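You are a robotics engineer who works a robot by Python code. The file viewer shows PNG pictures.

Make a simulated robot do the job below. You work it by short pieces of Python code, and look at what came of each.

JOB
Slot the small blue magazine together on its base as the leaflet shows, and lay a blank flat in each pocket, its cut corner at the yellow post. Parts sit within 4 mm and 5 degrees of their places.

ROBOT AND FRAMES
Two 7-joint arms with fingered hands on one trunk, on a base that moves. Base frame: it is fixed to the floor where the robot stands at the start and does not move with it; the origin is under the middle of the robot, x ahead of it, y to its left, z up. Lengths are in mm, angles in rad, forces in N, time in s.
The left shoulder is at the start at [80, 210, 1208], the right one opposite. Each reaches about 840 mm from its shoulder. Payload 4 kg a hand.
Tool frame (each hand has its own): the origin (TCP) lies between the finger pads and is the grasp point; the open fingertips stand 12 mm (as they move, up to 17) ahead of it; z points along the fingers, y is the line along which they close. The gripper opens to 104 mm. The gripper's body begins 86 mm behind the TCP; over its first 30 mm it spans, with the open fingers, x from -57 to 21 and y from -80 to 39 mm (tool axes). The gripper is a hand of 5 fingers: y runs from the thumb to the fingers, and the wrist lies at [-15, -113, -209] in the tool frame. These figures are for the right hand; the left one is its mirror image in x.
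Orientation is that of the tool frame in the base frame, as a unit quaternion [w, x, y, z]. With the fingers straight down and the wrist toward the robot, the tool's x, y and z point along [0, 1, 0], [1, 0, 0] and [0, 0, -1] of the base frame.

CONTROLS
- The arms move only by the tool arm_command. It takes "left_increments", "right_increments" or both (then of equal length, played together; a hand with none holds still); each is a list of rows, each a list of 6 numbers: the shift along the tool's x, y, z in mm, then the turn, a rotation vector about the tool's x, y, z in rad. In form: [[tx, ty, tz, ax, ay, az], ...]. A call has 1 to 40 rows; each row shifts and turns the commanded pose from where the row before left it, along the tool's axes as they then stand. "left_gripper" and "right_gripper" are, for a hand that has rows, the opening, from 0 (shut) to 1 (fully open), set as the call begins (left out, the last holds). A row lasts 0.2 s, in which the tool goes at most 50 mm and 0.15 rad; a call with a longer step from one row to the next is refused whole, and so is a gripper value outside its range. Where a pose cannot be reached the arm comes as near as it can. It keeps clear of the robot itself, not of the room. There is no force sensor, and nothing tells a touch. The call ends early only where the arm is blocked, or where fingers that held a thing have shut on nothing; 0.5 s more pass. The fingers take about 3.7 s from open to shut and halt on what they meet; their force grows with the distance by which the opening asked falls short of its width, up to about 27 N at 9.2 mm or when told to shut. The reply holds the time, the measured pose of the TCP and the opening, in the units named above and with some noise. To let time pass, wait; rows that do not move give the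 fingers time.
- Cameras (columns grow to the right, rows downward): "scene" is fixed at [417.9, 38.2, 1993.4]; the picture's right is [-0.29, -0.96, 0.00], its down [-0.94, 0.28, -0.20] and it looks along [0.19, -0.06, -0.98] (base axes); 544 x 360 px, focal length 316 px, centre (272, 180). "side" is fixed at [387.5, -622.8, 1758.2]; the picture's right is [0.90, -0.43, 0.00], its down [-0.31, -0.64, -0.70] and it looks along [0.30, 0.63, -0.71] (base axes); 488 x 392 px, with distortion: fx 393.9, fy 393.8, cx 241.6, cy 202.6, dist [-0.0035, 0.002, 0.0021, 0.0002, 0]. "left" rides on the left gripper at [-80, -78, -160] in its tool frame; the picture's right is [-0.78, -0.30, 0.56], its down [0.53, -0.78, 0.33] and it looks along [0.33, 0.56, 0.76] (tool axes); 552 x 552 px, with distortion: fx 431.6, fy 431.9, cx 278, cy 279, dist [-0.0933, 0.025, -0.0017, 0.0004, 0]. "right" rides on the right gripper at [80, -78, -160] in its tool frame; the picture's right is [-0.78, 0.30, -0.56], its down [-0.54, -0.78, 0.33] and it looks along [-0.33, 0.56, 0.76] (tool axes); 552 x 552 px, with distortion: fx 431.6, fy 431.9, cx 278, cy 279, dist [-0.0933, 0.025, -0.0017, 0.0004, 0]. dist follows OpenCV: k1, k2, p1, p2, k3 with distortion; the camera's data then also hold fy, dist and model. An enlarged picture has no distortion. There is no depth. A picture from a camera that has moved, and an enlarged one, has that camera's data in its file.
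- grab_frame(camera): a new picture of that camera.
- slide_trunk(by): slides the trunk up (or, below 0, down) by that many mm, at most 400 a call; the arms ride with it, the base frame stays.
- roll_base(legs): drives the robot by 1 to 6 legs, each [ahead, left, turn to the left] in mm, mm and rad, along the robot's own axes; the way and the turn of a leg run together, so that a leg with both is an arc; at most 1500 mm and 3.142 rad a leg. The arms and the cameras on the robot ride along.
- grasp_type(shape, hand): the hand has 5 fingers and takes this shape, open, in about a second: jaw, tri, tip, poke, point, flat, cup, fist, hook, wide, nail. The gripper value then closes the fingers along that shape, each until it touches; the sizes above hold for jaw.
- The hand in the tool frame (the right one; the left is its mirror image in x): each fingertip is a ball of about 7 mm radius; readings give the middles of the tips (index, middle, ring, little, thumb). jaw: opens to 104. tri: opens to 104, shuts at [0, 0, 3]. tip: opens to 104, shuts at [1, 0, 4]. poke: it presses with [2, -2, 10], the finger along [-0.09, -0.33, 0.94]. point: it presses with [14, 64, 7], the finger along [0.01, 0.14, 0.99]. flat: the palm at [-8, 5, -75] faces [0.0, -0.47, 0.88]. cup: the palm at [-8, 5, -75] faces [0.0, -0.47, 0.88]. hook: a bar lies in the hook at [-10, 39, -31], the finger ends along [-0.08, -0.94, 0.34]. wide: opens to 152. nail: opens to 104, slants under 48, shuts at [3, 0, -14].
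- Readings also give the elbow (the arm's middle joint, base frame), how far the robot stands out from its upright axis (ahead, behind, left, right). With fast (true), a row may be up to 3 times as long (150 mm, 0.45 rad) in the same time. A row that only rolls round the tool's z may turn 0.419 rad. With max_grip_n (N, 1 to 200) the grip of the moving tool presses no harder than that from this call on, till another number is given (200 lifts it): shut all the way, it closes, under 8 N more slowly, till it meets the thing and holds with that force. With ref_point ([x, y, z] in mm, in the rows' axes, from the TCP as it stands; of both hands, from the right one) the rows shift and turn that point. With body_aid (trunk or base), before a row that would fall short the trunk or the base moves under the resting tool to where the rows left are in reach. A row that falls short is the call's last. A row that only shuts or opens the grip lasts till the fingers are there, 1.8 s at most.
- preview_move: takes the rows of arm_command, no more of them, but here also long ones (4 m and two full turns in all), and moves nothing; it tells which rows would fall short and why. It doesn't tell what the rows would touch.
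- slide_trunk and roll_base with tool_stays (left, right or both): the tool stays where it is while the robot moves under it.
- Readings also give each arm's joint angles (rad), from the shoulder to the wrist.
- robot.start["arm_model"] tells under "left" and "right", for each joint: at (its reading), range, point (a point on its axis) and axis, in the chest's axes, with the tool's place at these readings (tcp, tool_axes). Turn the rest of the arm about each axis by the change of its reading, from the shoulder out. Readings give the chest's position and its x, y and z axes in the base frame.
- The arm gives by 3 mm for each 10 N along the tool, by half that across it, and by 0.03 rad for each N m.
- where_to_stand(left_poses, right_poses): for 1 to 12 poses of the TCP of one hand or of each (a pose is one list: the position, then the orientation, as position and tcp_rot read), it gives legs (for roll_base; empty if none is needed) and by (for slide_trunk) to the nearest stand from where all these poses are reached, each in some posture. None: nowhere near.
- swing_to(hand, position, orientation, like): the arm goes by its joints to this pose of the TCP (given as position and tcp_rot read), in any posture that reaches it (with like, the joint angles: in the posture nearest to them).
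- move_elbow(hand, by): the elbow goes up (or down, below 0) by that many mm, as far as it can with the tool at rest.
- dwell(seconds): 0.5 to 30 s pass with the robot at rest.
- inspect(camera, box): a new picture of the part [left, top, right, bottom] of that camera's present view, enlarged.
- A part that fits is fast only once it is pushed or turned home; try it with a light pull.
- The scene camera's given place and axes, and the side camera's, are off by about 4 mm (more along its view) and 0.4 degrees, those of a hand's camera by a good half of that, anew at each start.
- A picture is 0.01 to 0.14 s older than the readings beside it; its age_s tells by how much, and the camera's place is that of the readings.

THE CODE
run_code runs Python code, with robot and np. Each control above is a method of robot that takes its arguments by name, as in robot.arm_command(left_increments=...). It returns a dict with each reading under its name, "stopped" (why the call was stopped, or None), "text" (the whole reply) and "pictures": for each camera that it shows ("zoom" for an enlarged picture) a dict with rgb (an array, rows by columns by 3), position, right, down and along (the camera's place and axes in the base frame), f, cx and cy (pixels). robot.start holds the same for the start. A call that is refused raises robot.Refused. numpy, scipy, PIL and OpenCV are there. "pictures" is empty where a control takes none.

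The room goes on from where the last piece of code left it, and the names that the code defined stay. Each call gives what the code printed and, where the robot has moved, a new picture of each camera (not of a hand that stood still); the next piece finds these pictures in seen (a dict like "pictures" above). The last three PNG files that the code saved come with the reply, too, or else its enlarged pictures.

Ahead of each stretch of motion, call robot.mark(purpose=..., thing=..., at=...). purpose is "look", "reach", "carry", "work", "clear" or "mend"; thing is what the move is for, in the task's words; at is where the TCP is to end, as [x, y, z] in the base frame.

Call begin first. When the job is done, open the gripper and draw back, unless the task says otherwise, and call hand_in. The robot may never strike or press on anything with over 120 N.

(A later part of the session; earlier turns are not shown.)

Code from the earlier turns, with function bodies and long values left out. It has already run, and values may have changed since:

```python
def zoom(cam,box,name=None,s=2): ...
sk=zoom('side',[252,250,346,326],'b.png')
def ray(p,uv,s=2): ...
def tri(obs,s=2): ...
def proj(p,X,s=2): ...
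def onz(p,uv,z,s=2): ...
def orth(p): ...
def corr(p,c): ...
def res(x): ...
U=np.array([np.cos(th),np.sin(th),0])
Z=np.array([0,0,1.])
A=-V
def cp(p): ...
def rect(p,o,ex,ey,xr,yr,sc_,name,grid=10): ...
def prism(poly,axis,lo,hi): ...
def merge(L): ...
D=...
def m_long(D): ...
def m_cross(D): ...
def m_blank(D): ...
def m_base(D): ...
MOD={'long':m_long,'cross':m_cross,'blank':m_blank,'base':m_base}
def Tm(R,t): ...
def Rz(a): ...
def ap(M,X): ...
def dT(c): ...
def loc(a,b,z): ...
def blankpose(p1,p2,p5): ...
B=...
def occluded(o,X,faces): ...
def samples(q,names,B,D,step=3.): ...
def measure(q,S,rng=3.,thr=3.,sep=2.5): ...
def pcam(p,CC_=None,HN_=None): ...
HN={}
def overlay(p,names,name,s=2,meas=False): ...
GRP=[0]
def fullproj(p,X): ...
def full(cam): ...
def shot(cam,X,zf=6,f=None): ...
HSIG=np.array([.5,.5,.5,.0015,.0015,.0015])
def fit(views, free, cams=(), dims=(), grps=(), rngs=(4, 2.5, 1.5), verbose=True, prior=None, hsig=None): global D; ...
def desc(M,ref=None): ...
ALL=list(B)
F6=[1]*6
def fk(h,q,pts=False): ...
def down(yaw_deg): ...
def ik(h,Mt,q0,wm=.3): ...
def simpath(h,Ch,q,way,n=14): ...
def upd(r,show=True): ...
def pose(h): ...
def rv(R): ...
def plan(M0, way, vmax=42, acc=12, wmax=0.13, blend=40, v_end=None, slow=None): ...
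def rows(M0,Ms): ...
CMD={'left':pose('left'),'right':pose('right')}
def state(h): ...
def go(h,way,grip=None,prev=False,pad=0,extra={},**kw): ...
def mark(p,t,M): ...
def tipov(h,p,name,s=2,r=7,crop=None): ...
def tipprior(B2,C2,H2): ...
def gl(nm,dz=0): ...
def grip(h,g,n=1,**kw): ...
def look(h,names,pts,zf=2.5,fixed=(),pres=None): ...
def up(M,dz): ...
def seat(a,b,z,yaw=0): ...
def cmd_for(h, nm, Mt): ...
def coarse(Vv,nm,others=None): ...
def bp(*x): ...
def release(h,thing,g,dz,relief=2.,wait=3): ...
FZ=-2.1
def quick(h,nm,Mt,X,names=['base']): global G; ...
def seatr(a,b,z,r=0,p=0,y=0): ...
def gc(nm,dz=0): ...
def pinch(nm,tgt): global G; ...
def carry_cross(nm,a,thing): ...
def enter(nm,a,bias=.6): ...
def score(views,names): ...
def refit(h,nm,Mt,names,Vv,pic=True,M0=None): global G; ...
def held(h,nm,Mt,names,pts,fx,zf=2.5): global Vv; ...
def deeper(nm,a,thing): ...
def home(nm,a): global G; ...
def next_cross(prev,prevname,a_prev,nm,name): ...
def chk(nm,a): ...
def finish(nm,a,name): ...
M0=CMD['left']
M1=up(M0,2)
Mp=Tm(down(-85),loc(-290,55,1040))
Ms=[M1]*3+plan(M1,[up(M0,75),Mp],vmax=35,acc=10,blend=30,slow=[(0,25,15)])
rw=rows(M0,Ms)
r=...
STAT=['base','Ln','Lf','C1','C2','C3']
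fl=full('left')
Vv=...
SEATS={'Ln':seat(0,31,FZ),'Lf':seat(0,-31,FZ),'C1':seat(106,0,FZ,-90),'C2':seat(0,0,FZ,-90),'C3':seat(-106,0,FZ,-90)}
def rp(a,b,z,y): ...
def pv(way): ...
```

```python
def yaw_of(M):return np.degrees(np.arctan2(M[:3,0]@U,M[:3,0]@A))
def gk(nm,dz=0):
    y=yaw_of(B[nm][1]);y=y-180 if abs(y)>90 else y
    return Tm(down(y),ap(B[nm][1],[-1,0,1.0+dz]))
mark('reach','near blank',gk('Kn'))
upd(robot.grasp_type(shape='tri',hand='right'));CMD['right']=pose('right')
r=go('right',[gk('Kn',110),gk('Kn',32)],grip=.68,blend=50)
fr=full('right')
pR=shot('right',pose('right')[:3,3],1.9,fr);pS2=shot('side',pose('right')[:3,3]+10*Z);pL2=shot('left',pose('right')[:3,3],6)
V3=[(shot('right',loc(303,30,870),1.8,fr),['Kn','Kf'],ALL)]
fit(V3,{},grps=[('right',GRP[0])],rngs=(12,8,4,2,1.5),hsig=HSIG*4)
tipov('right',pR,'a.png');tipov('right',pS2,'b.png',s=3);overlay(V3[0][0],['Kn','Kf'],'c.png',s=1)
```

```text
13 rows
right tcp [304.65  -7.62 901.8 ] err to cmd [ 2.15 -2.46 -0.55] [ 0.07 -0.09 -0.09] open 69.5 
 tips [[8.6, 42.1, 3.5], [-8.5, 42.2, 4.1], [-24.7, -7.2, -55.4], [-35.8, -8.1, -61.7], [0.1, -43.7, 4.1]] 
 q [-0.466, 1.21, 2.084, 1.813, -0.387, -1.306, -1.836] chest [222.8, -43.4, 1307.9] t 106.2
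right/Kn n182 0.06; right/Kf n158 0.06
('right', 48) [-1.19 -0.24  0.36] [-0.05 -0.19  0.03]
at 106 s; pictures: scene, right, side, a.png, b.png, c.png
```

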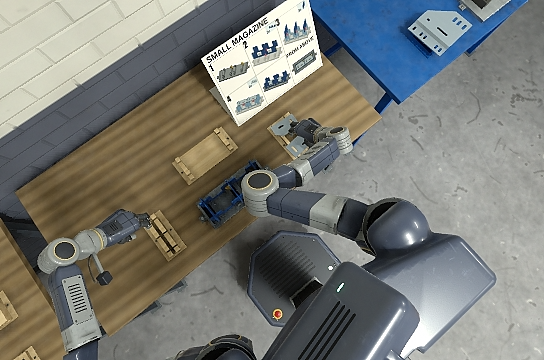

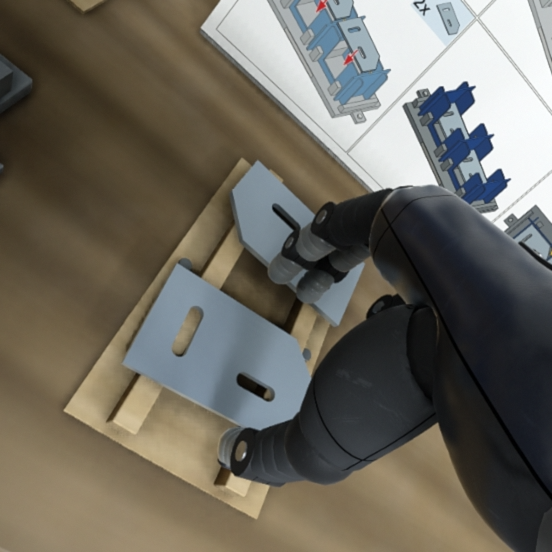

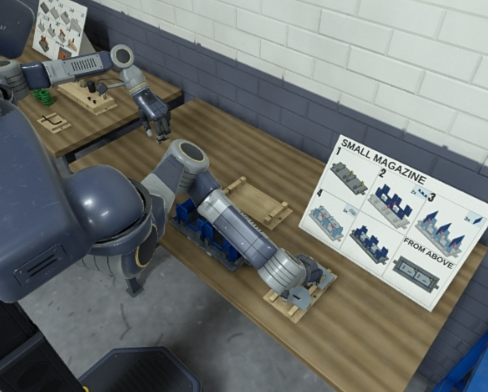

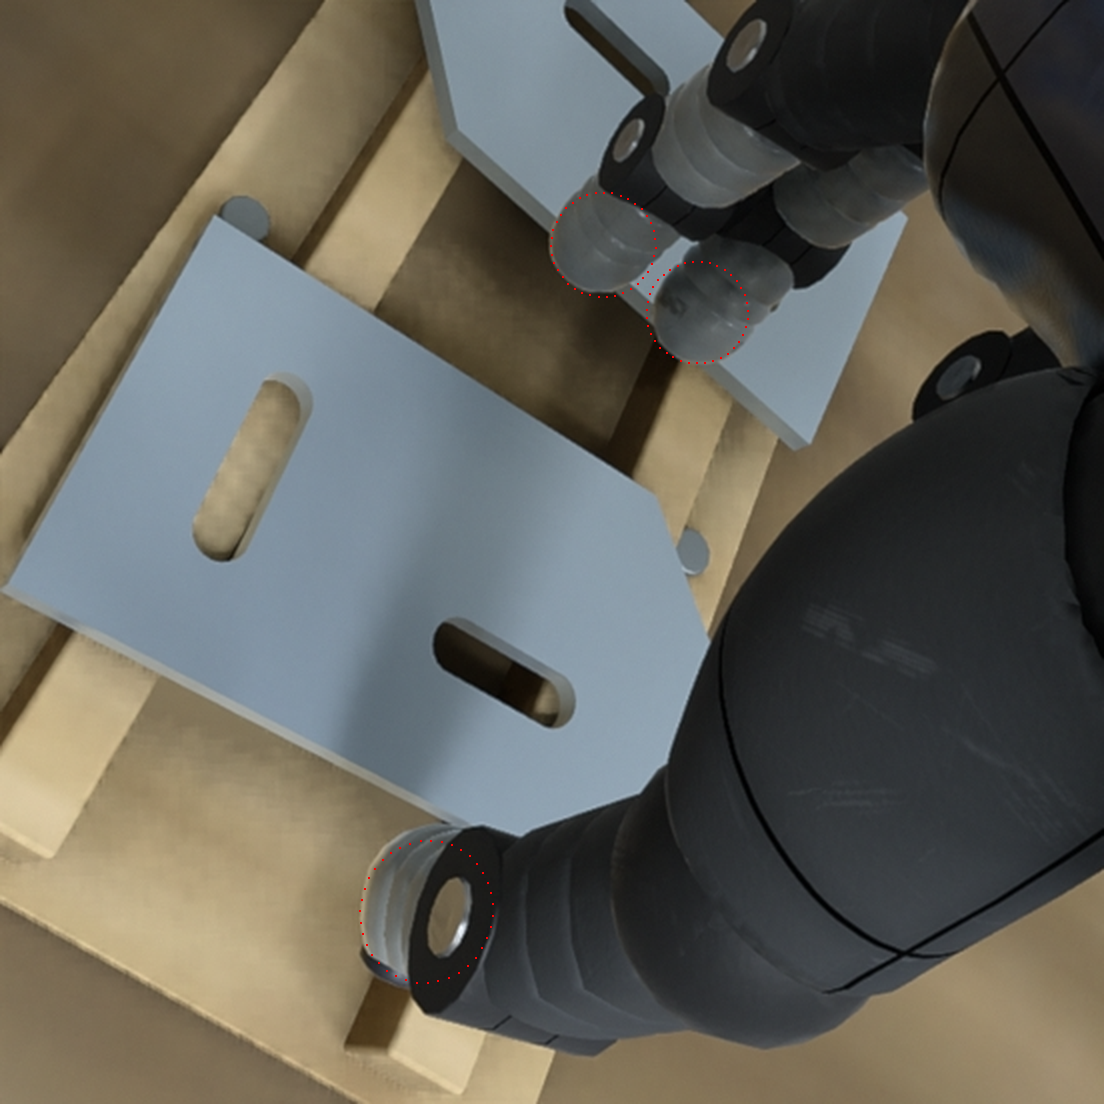

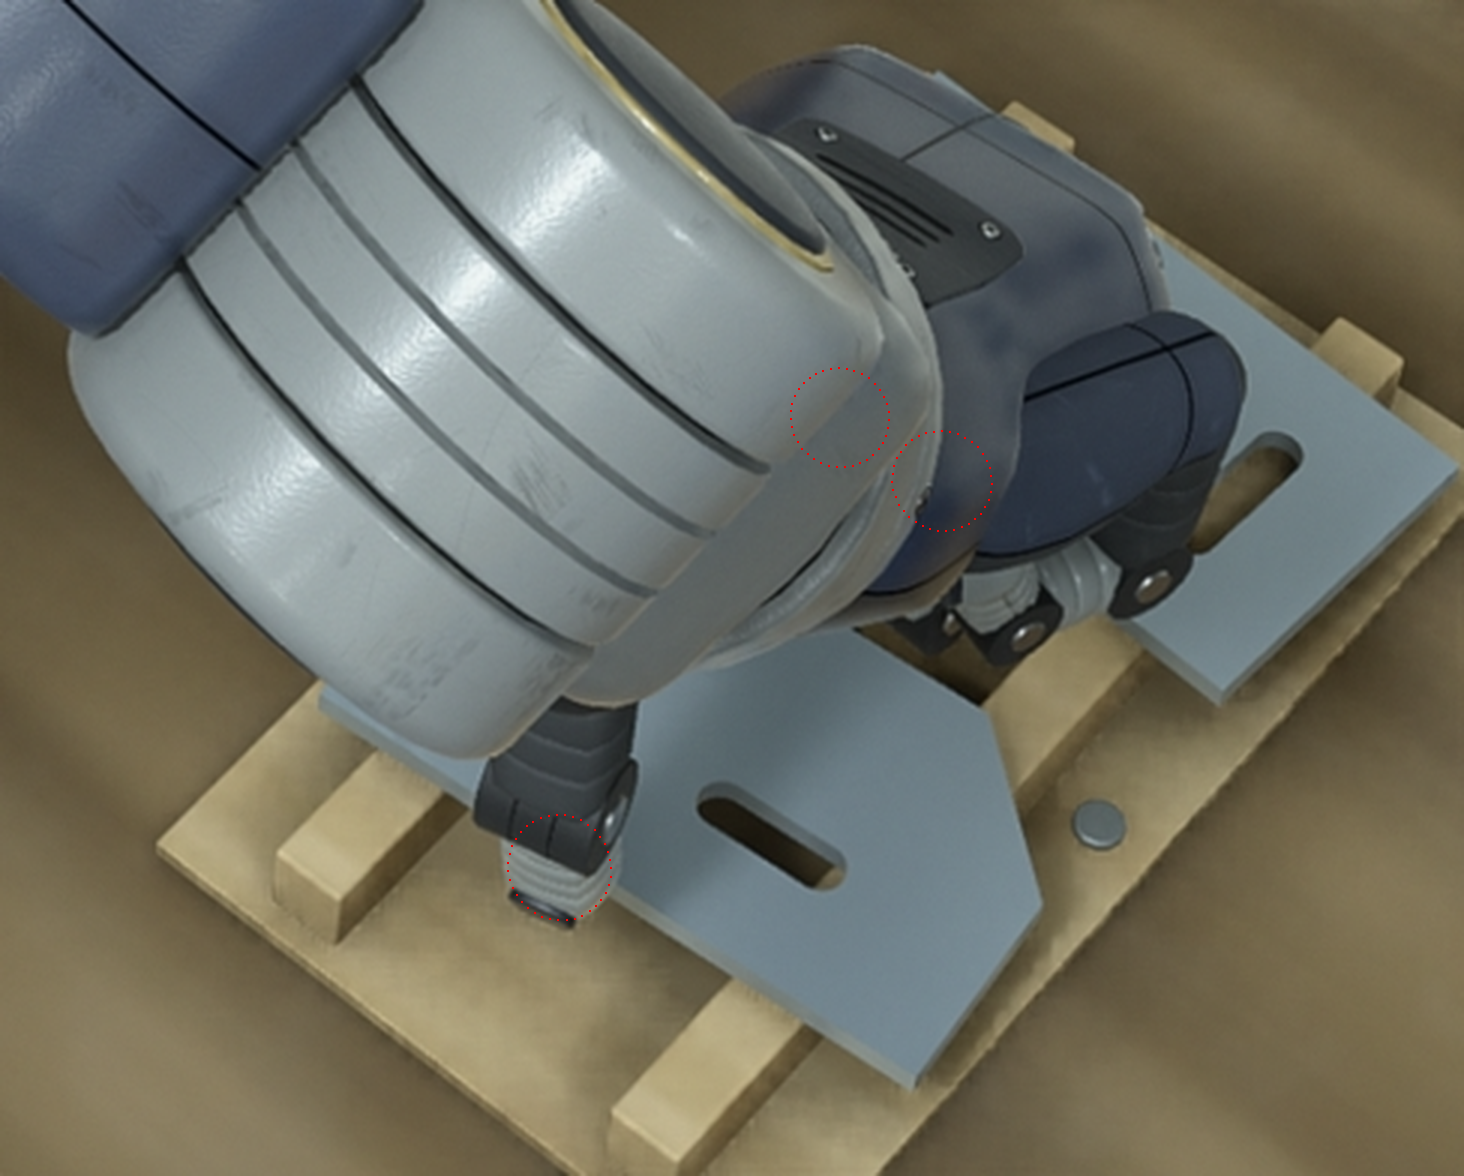

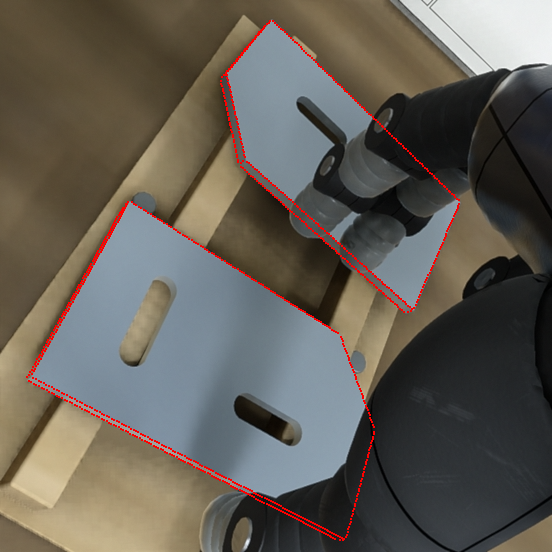

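```python
q=pcam(pR);Mi=np.linalg.inv(B['Kn'][1])
for uv in[(295,374),(212,560),(436,630),(572,716),(230,440),(278,485),(515,641),(492,692)]:print(ap(Mi,onz(q,uv,B['Kn'][1][2,3])),end=' ')
D.update(h1x=-28.,h1y=0.,h1l=8.,h2x=12.,h2y=-9.,h2l=7.,hr=4.,kt=4.,kl=50.,kw=28.,kc=22.)
def m_blank(D):
    l,w,c=D['kl'],D['kw'],D['kc'];F,E=prism([(-l,-w),(l,-w),(l,w-c),(l-c,w),(-l,w)],'z',-D['kt'],0)
    for cx,cy,hl,a0 in((D['h1x'],D['h1y'],D['h1l'],np.pi/2),(D['h2x'],D['h2y'],D['h2l'],0)):
        pts=[]
        for s_ in(0,np.pi):
            for t in np.linspace(-np.pi/2,np.pi/2,7):pts.append(np.array([cx+hl*np.cos(a0+s_)+D['hr']*np.cos(a0+s_+t),cy+hl*np.sin(a0+s_)+D['hr']*np.sin(a0+s_+t),0]))
        E+=[(pts[i],pts[(i+1)%len(pts)]) for i in range(len(pts))]
    return F,E
MOD['blank']=m_blank
h=[ap(Mi,onz(q,uv,B['Kn'][1][2,3])) for uv in[(295,374),(212,560),(436,630),(572,716)]]
D.update(h1x=(h[0][0]+h[1][0])/2,h1y=(h[0][1]+h[1][1])/2,h1l=abs(h[0][1]-h[1][1])/2-4,h2x=(h[2][0]+h[3][0])/2,h2y=(h[2][1]+h[3][1])/2,h2l=abs(h[2][0]-h[3][0])/2-4)
fit([(pR,['Kn'],['Kn']),(sk,['Kn','Kf'],['Kn','Kf'])],{},dims=['h1x','h1y','h1l','h2x','h2y','h2l','hr'],rngs=(5,3,1.5))
M=gk('Kn');M[:3,3]-=.7*(pose('right')[:3,3]-CMD['right'][:3,3])
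r=go('right',[M],vmax=12,acc=6)
fr=full('right');V4=[(shot('right',loc(303,10,870),1.6,fr),['Kn','Kf'],ALL)]
fit(V4,{},grps=[('right',GRP[0])],rngs=(12,8,4,2,1.5),hsig=HSIG*4)
print('in hand',desc(B['Kn'][1],pose('right')))
tipov('right',V4[0][0],'a.png')
```

```text
[-30.55  13.99   0.  ] [-29.66 -13.95   0.  ] [ 2.08 -7.55  0.  ] [25.78 -8.7   0.  ] [-34.43   1.09   0.  ] [-26.11  -0.95   0.  ] [13.69 -3.34  0.  ] [ 12.99 -11.27   0.  ] right/Kn n291 0.28; side/Kn n211 0.15; side/Kf n193 0.15
{'h1x': -30.06, 'h1y': -0.01, 'h1l': 10.16, 'h2x': 14.01, 'h2y': -8.0, 'h2l': 8.13, 'hr': 3.89}
5 rows
right tcp [302.3   -6.23 869.3 ] err to cmd [ 1.3  -2.8  -1.43] [ 0.07 -0.09 -0.09] open 69.5 
 tips [[8.6, 42.1, 3.5], [-8.5, 42.2, 4.1], [-24.7, -7.2, -55.4], [-35.8, -8.1, -61.7], [0.1, -43.7, 4.1]] 
 q [-0.461, 1.154, 2.138, 1.731, -0.325, -1.244, -1.864] chest [222.8, -43.4, 1307.4] t 107.6
right/Kn n267 0.13; right/Kf n131 0.15
('right', 49) [-1.28  1.37  0.67] [0.03 0.04 0.08]
in hand [-1.29  1.06 -0.05] rpy [179.94  -0.1  179.91]
at 108 s; pictures: scene, right, side, a.png
```

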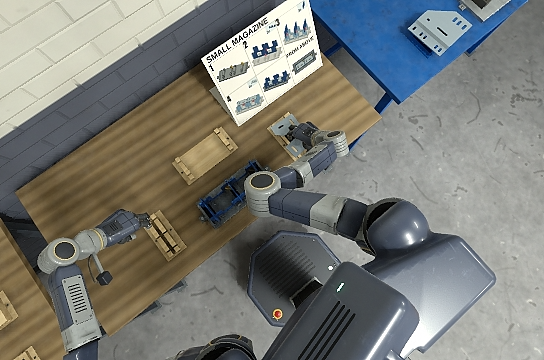

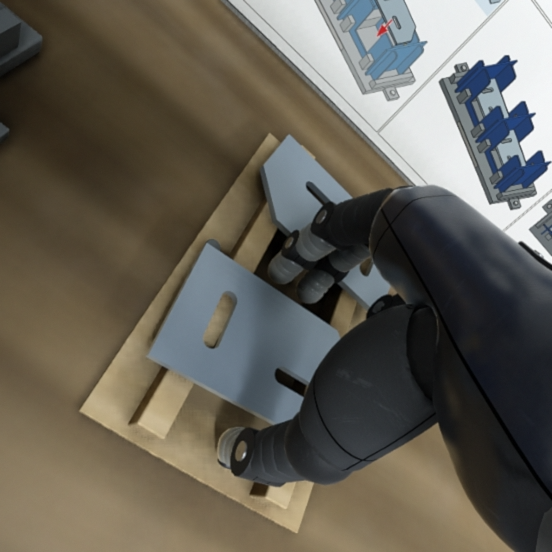

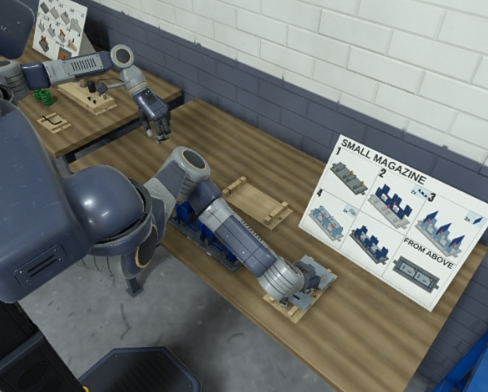

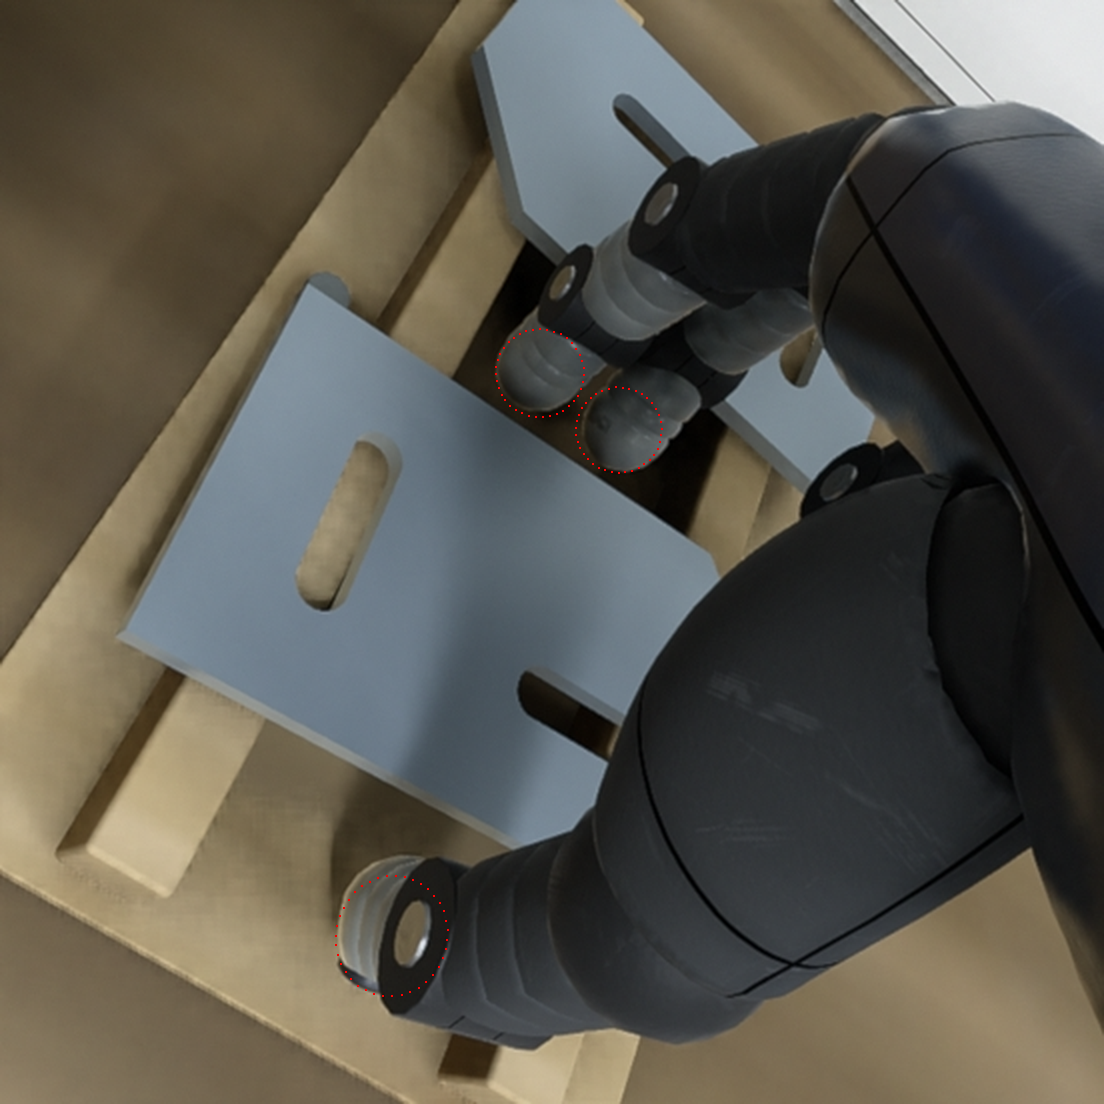

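```python
D.update(h1x=-30.,h1y=0.,h1l=10.,h2x=14.,h2y=-8.,h2l=8.,hr=3.95)
M=up(CMD['right'],1.8);M[:3,3]+=1.*U
r=upd(robot.arm_command(right_increments=rows(CMD['right'],[M])+[[0.]*6]*5,right_gripper=0.,max_grip_n=10));CMD['right']=M;state('right')
fr=full('right');V4=[(shot('right',loc(303,10,870),1.6,fr),['Kn','Kf'],ALL),(shot('side',loc(303,20,870)),['Kn','Kf'],ALL),(shot('scene',loc(303,20,870)),['Kn','Kf'],ALL)]
fit(V4,{'Kn':F6},grps=[('right',GRP[0])],rngs=(12,8,4,2,1.5),hsig=HSIG*4)
print('in hand',desc(B['Kn'][1],pose('right')))
overlay(V4[0][0],['Kn','Kf'],'a.png')
```

```text
right tcp [303.25  -4.68 872.1 ] err to cmd [ 2.26 -2.24 -0.43] [ 0.07 -0.09 -0.09] open 50.9 
 tips [[9.5, 31.8, 4.0], [-8.2, 33.5, 4.1], [-23.8, -6.7, -61.4], [-36.0, -6.7, -67.0], [0.0, -34.4, 3.2]] 
 q [-0.461, 1.157, 2.136, 1.735, -0.328, -1.246, -1.862] chest [222.8, -43.5, 1307.4] t 109.3
right/Kn n238 0.11; right/Kf n152 0.21; side/Kn n74 0.12; side/Kf n193 0.14; scene/Kn n38 0.09; scene/Kf n105 0.17
Kn [303.53  -5.16 869.32] rpy [0.18 0.17 4.74] sd [0.08 0.12 0.22 0.19 0.21 0.12]
('right', 50) [-0.75  0.88  0.74] [ 0.07 -0.09  0.1 ]
in hand [-0.23 -0.51  2.78] rpy [-179.88   -0.27  179.79]
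at 109 s; pictures: scene, right, side, a.png
```

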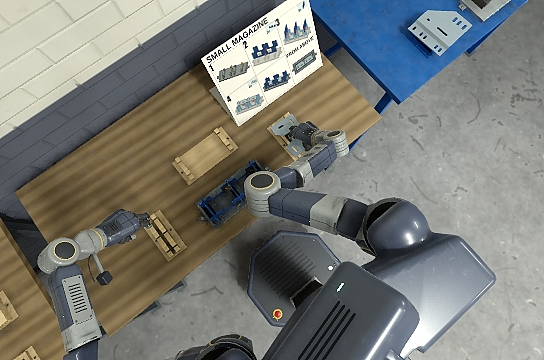

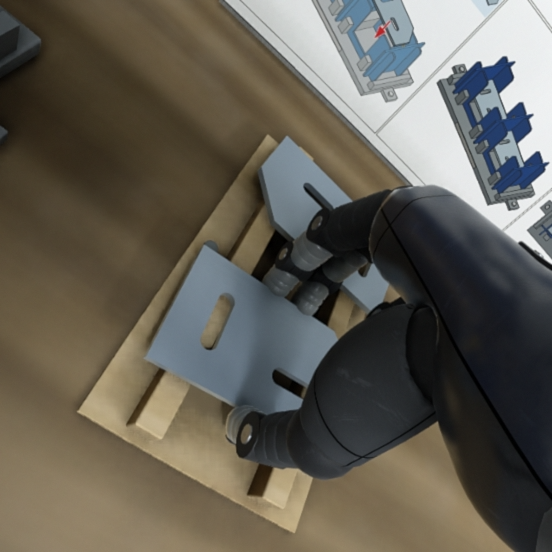

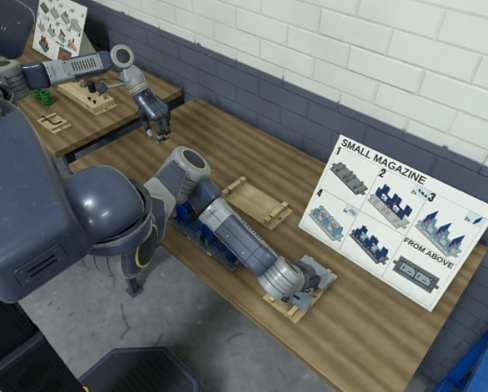

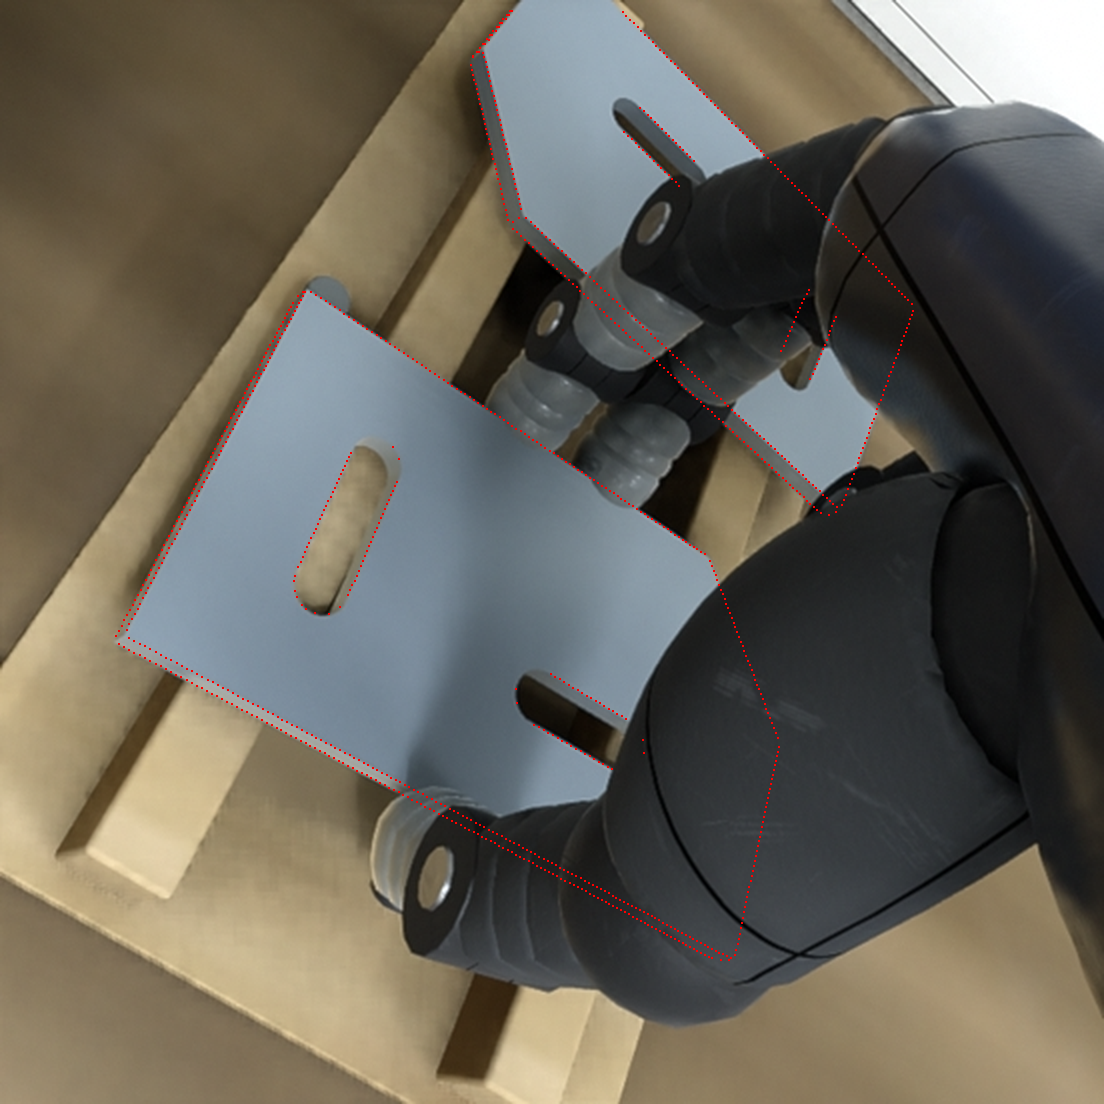

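```python
G=np.linalg.inv(pose('right'))@B['Kn'][1]
KZ=26.
mark('carry','near blank',cmd_for('right','Kn',seat(-53,0,KZ)))
r=go('right',[up(CMD['right'],16)],vmax=8,acc=5)
held('right','Kn',B['Kn'][1].copy(),['Kf'],[loc(303,10,880)],loc(303,20,875),zf=1.6)
```

```text
4 rows
right tcp [304.15  -6.45 889.3 ] err to cmd [ 3.16 -4.01  0.77] [ 0.07 -0.09 -0.09] open 50.7 
 tips [[9.5, 31.8, 4.0], [-9.2, 32.4, 4.9], [-24.7, -4.6, -65.0], [-37.4, -5.3, -70.4], [0.0, -34.4, 3.2]] 
 q [-0.461, 1.196, 2.114, 1.777, -0.367, -1.271, -1.854] chest [223.2, -42.0, 1308.3] t 110.5
scores 153 [363, 363, 363, 364, 364, 82, 184, 167]
right/Kn n258 0.13; right/Kf n158 0.15; side/Kn n85 0.14; side/Kf n162 0.14; scene/Kn n42 0.07; scene/Kf n101 0.17
Kn [304.27  -4.69 885.37] rpy [0.14 0.78 4.4 ] sd [0.07 0.11 0.2  0.17 0.19 0.11]
('right', 51) [-0.78 -0.    0.64] [-0.06 -0.01 -0.01]
in hand [-0.24  1.74  3.93] rpy [-179.92   -0.88 -179.88]
TO SEAT [ 0.73  0.46 16.05] rpy [-0.04  0.61 -0.34]
at 111 s; pictures: scene, right, side, a.png, b.png
```

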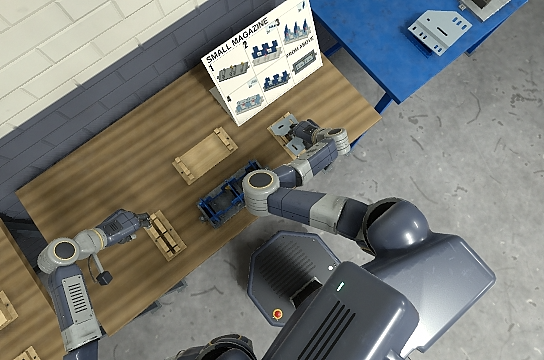

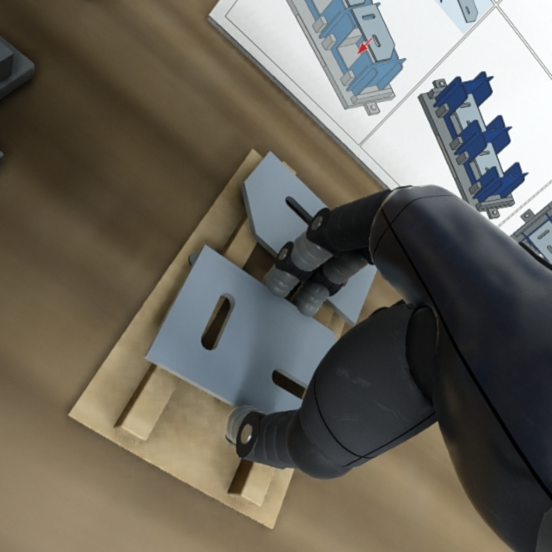

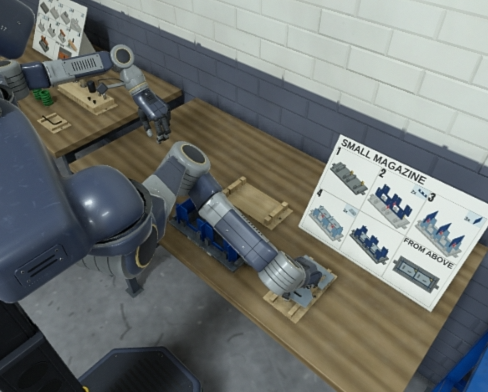

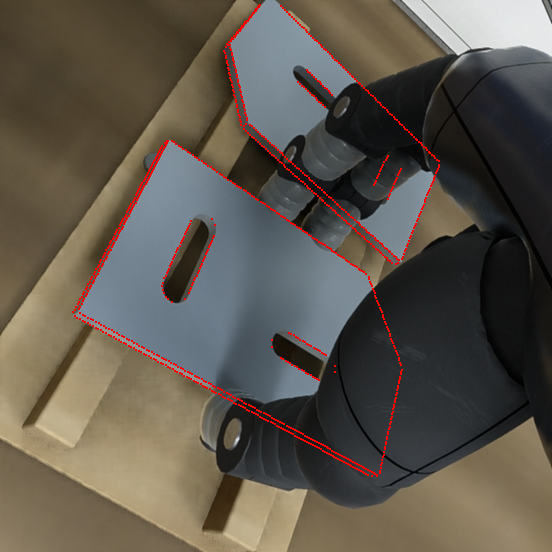

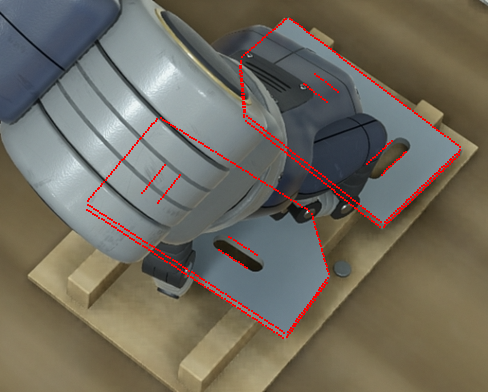

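```python
Mh=cmd_for('right','Kn',seat(-53,-.1,79))
way=[up(CMD['right'],80),up(Mh,22),Mh];kw=dict(vmax=32,acc=7,blend=35)
r=go('right',way,prev=True,**kw)
def chkK(nm,a):
    global Vv
    names=STAT;fl=full('left')
    Vv=look('right',[nm]+names,[ap(pose('right'),[12,-3,15])],zf=1.7,fixed=[('side',loc(a,0,915)),('scene',loc(a,0,915))]);refit('right',nm,seat(a,0,KZ),names,Vv)
    pl=shot('left',loc(a,0,915),4,fl);HN[pl['grp']]=HL.copy()
    fit([(pl,names,[nm]+names)],{},grps=[pl['grp']],rngs=(8,4,2,1.5),hsig=HSIG*4,verbose=False)
    overlay(pl,[nm]+names,'c.png',s=2)
HL=HN[('left',46)].copy()
if 'every row is in reach' in r['text']:
    go('right',way,**kw);chkK('Kn',-53)
```

```text
19 every row is in reach
right fingertips at the last pose, as now bent (base frame): [[642.0, 171.0, 939.0], [649.0, 155.0, 940.0], [621.0, 127.0, 1009.0], [625.0, 116.0, 1014.0], [584.0, 138.0, 941.0]]
19 rows
right tcp [-54.08   1.96 943.4 ] err to cmd [ 0.12 -1.64 -0.46] [-0.17  0.01  0.19] open 50.3 
 tips [[9.5, 31.8, 4.0], [-8.3, 31.6, 3.4], [-24.7, -4.6, -65.0], [-37.4, -5.3, -70.4], [0.9, -34.7, 2.3]] 
 q [-1.229, 0.342, 0.597, 1.689, -0.552, -1.419, 0.525] chest [221.1, -43.0, 1308.0] t 116.7
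scores 995 [601, 601, 178, 440, 601, 264, 601, 601]
right/Kn n382 0.12; right/base n279 0.10; right/Ln n42 0.08; right/Lf n419 0.20; right/C2 n66 0.20; right/C3 n289 0.25; side/Kn n159 0.18; side/base n163 0.21; side/Ln n173 0.33; side/Lf n260 0.24; side/C1 n22 0.34; side/C2 n174 0.24; side/C3 n82 0.09; scene/Kn n48 0.12; scene/base n239 0.07; scene/Ln n113 0.14; scene/Lf n151 0.12; scene/C1 n45 0.17; scene/C2 n57 0.21; scene/C3 n49 0.08
Kn [-52.25  -0.09 941.22] rpy [ 0.08 -0.17  0.21] sd [0.03 0.05 0.07 0.13 0.1  0.06]
('right', 52) [-1.49  0.77 -0.23] [-0.09  0.09  0.08]
in hand [-1.8  -2.05  2.22] rpy [-179.61   -0.59 -179.92]
TO SEAT [-1.5  -1.51 53.52] rpy [ 0.08 -0.17  0.32]
at 117 s; pictures: scene, right, side, a.png, b.png, c.png
```

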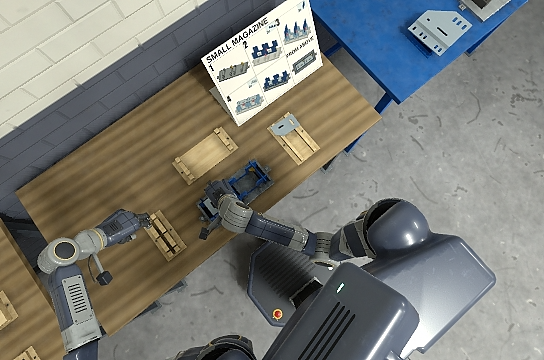

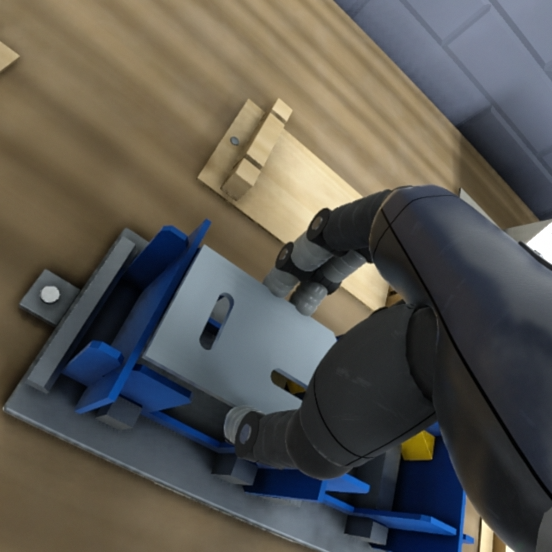

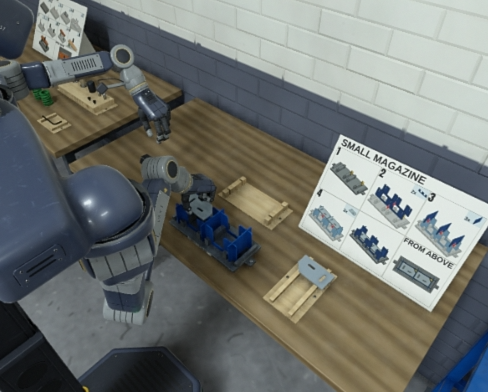

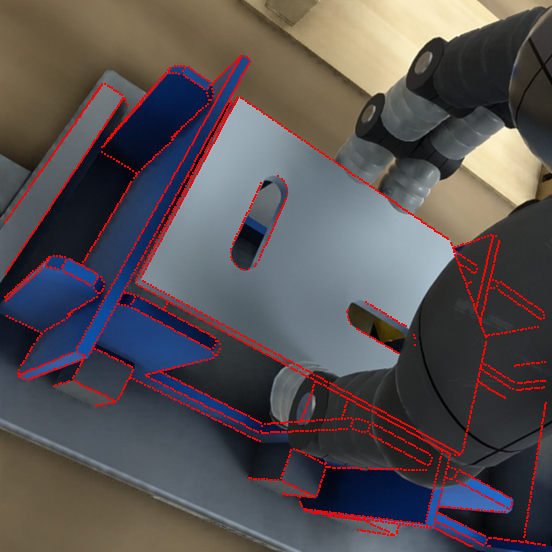

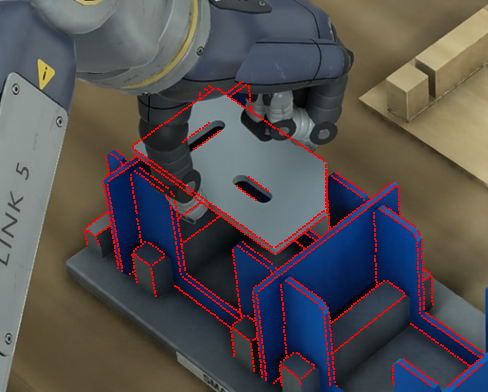

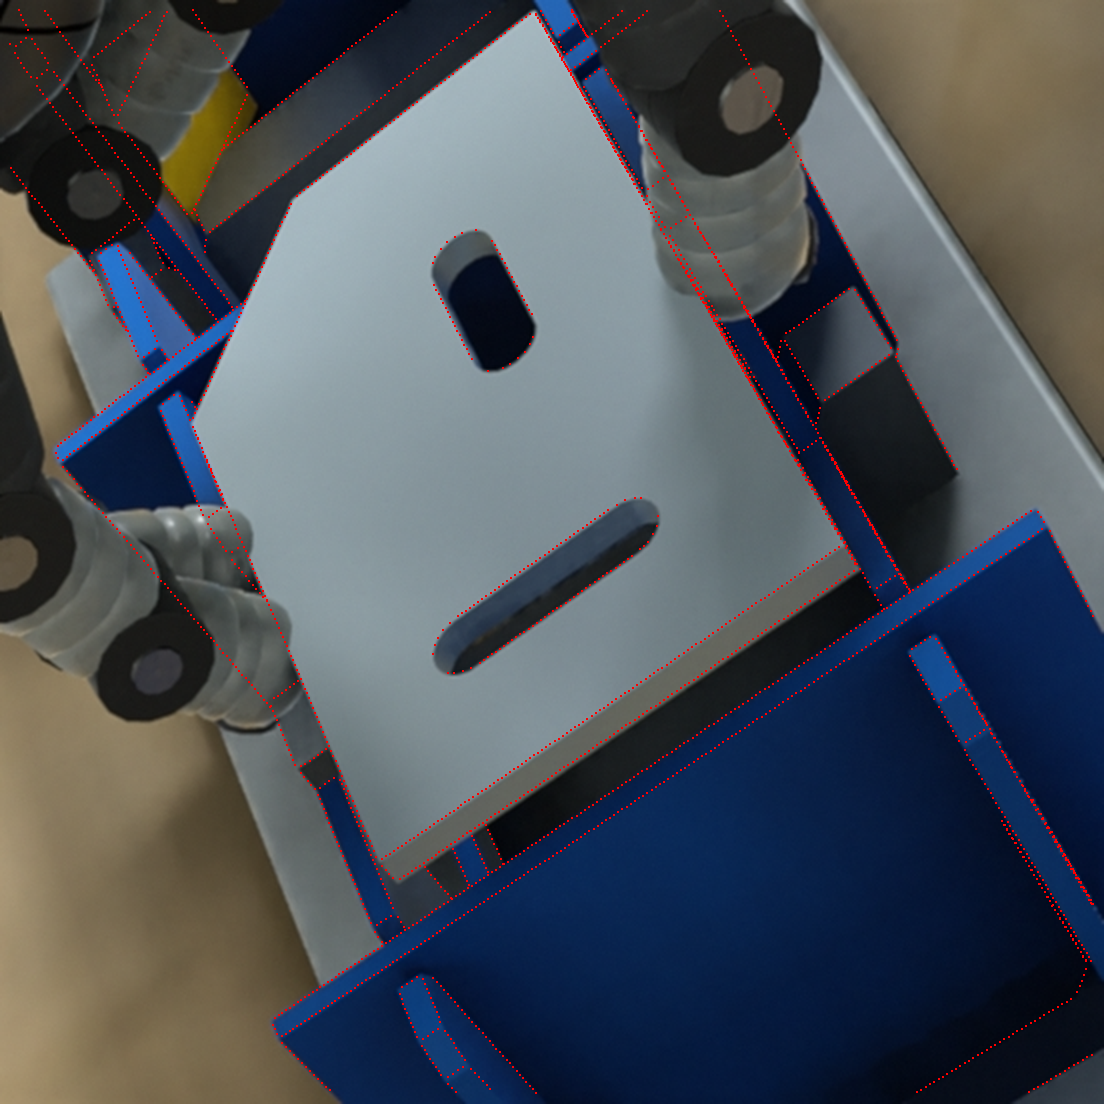

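```python
go('right',[cmd_for('right','Kn',seat(-53.1,-.1,74.5))],vmax=5,acc=4);chkK('Kn',-53)
```

```text
3 rows
right tcp [-52.39   2.67 938.3 ] err to cmd [ 0.4  -2.35 -0.54] [-0.19 -0.22  0.1 ] open 50.3 
 tips [[9.5, 31.8, 4.0], [-8.3, 31.6, 3.4], [-24.7, -4.6, -65.0], [-37.4, -5.3, -70.4], [0.9, -34.7, 2.3]] 
 q [-1.225, 0.34, 0.599, 1.674, -0.553, -1.407, 0.536] chest [221.0, -43.0, 1308.0] t 117.7
scores 1045 [553, 553, 553, 553, 553, 190, 264, 230]
right/Kn n393 0.19; right/base n268 0.14; right/Ln n44 0.23; right/Lf n429 0.19; right/C2 n57 0.17; right/C3 n271 0.28; side/Kn n160 0.41; side/base n164 0.21; side/Ln n160 0.34; side/Lf n267 0.24; side/C1 n22 0.34; side/C2 n162 0.29; side/C3 n79 0.09; scene/Kn n37 0.45; scene/base n238 0.07; scene/Ln n112 0.14; scene/Lf n153 0.11; scene/C1 n45 0.16; scene/C2 n49 0.24; scene/C3 n54 0.07
Kn [-51.34   1.63 936.37] rpy [ 0.19 -0.2  -0.34] sd [0.03 0.04 0.07 0.13 0.1  0.06]
('right', 53) [-2.22  0.63  0.69] [ 0.03 -0.01  0.08]
in hand [-1.02 -1.03  1.96] rpy [-179.41   -0.63 -179.78]
TO SEAT [-0.6   0.21 48.67] rpy [ 0.19 -0.2  -0.23]
at 118 s; pictures: scene, right, side, a.png, b.png, c.png
```

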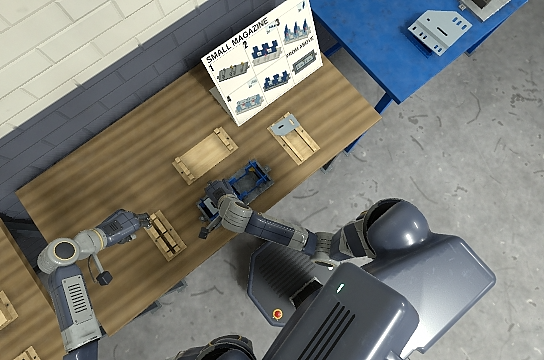

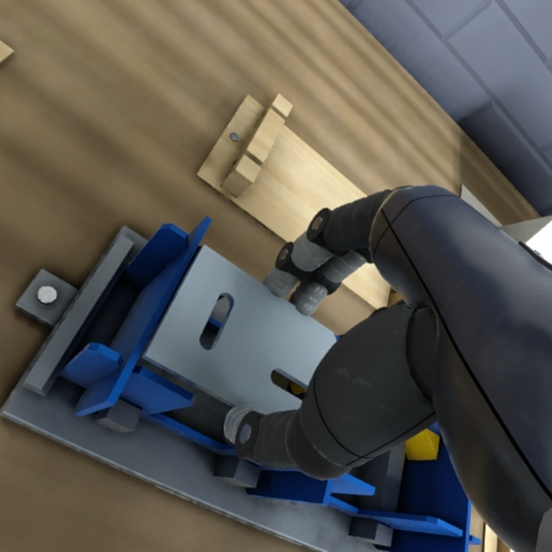

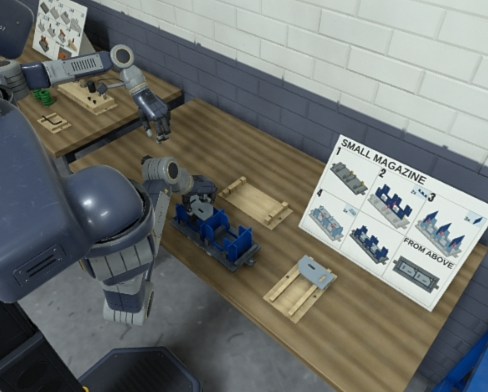

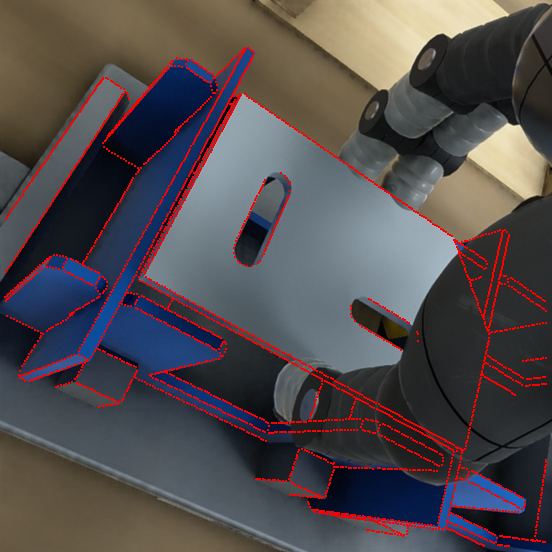

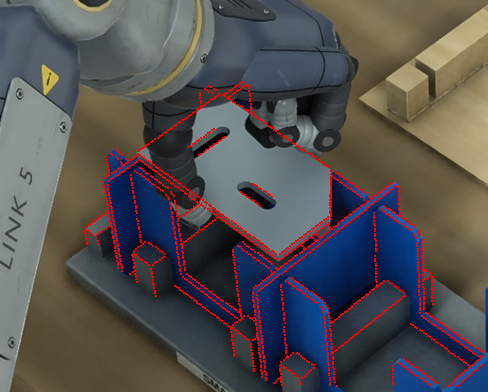

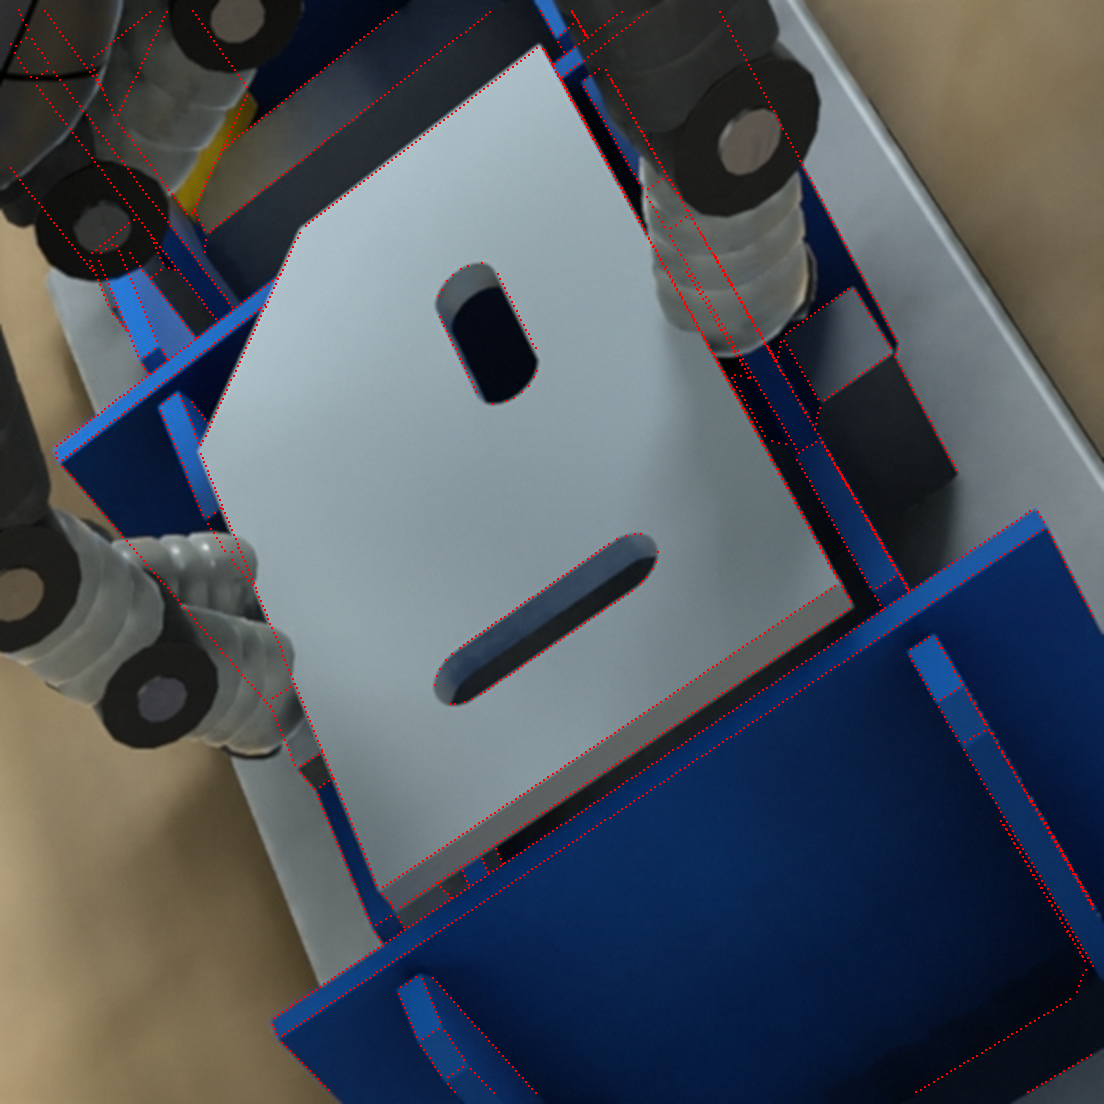

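```python
M=up(CMD['right'],-8);M[:3,3]+=.3*A
go('right',[M],vmax=4,acc=4);chkK('Kn',-53)
```

```text
3 rows
right tcp [-51.94   3.78 931.2 ] err to cmd [ 0.55 -1.24  0.36] [-0.13 -0.32  0.1 ] open 50.3 
 tips [[9.5, 31.8, 4.0], [-8.3, 31.6, 3.4], [-24.7, -4.6, -65.0], [-37.4, -5.3, -70.4], [0.9, -34.7, 2.3]] 
 q [-1.223, 0.328, 0.599, 1.658, -0.548, -1.384, 0.548] chest [221.1, -42.9, 1308.0] t 118.6
scores 1127 [443, 443, 443, 443, 443, 275, 443, 443]
right/Kn n261 0.18; right/base n257 0.20; right/Ln n108 0.27; right/Lf n425 0.23; right/C2 n64 0.24; right/C3 n272 0.27; side/Kn n94 0.23; side/base n157 0.21; side/Ln n168 0.32; side/Lf n237 0.27; side/C1 n22 0.36; side/C2 n159 0.18; side/C3 n83 0.07; scene/Kn n15 0.78; scene/base n235 0.07; scene/Ln n123 0.17; scene/Lf n153 0.12; scene/C1 n45 0.16; scene/C2 n52 0.26; scene/C3 n59 0.09
Kn [-51.13   2.81 928.83] rpy [ 0.16 -0.25 -0.24] sd [0.04 0.07 0.12 0.16 0.18 0.1 ]
('right', 54) [-1.12  1.81 -0.31] [-0.07  0.02 -0.01]
in hand [-0.77 -0.96  2.39] rpy [-179.49   -0.68 -179.88]
TO SEAT [-0.39  1.39 41.14] rpy [ 0.16 -0.25 -0.13]
at 119 s; pictures: scene, right, side, a.png, b.png, c.png
```

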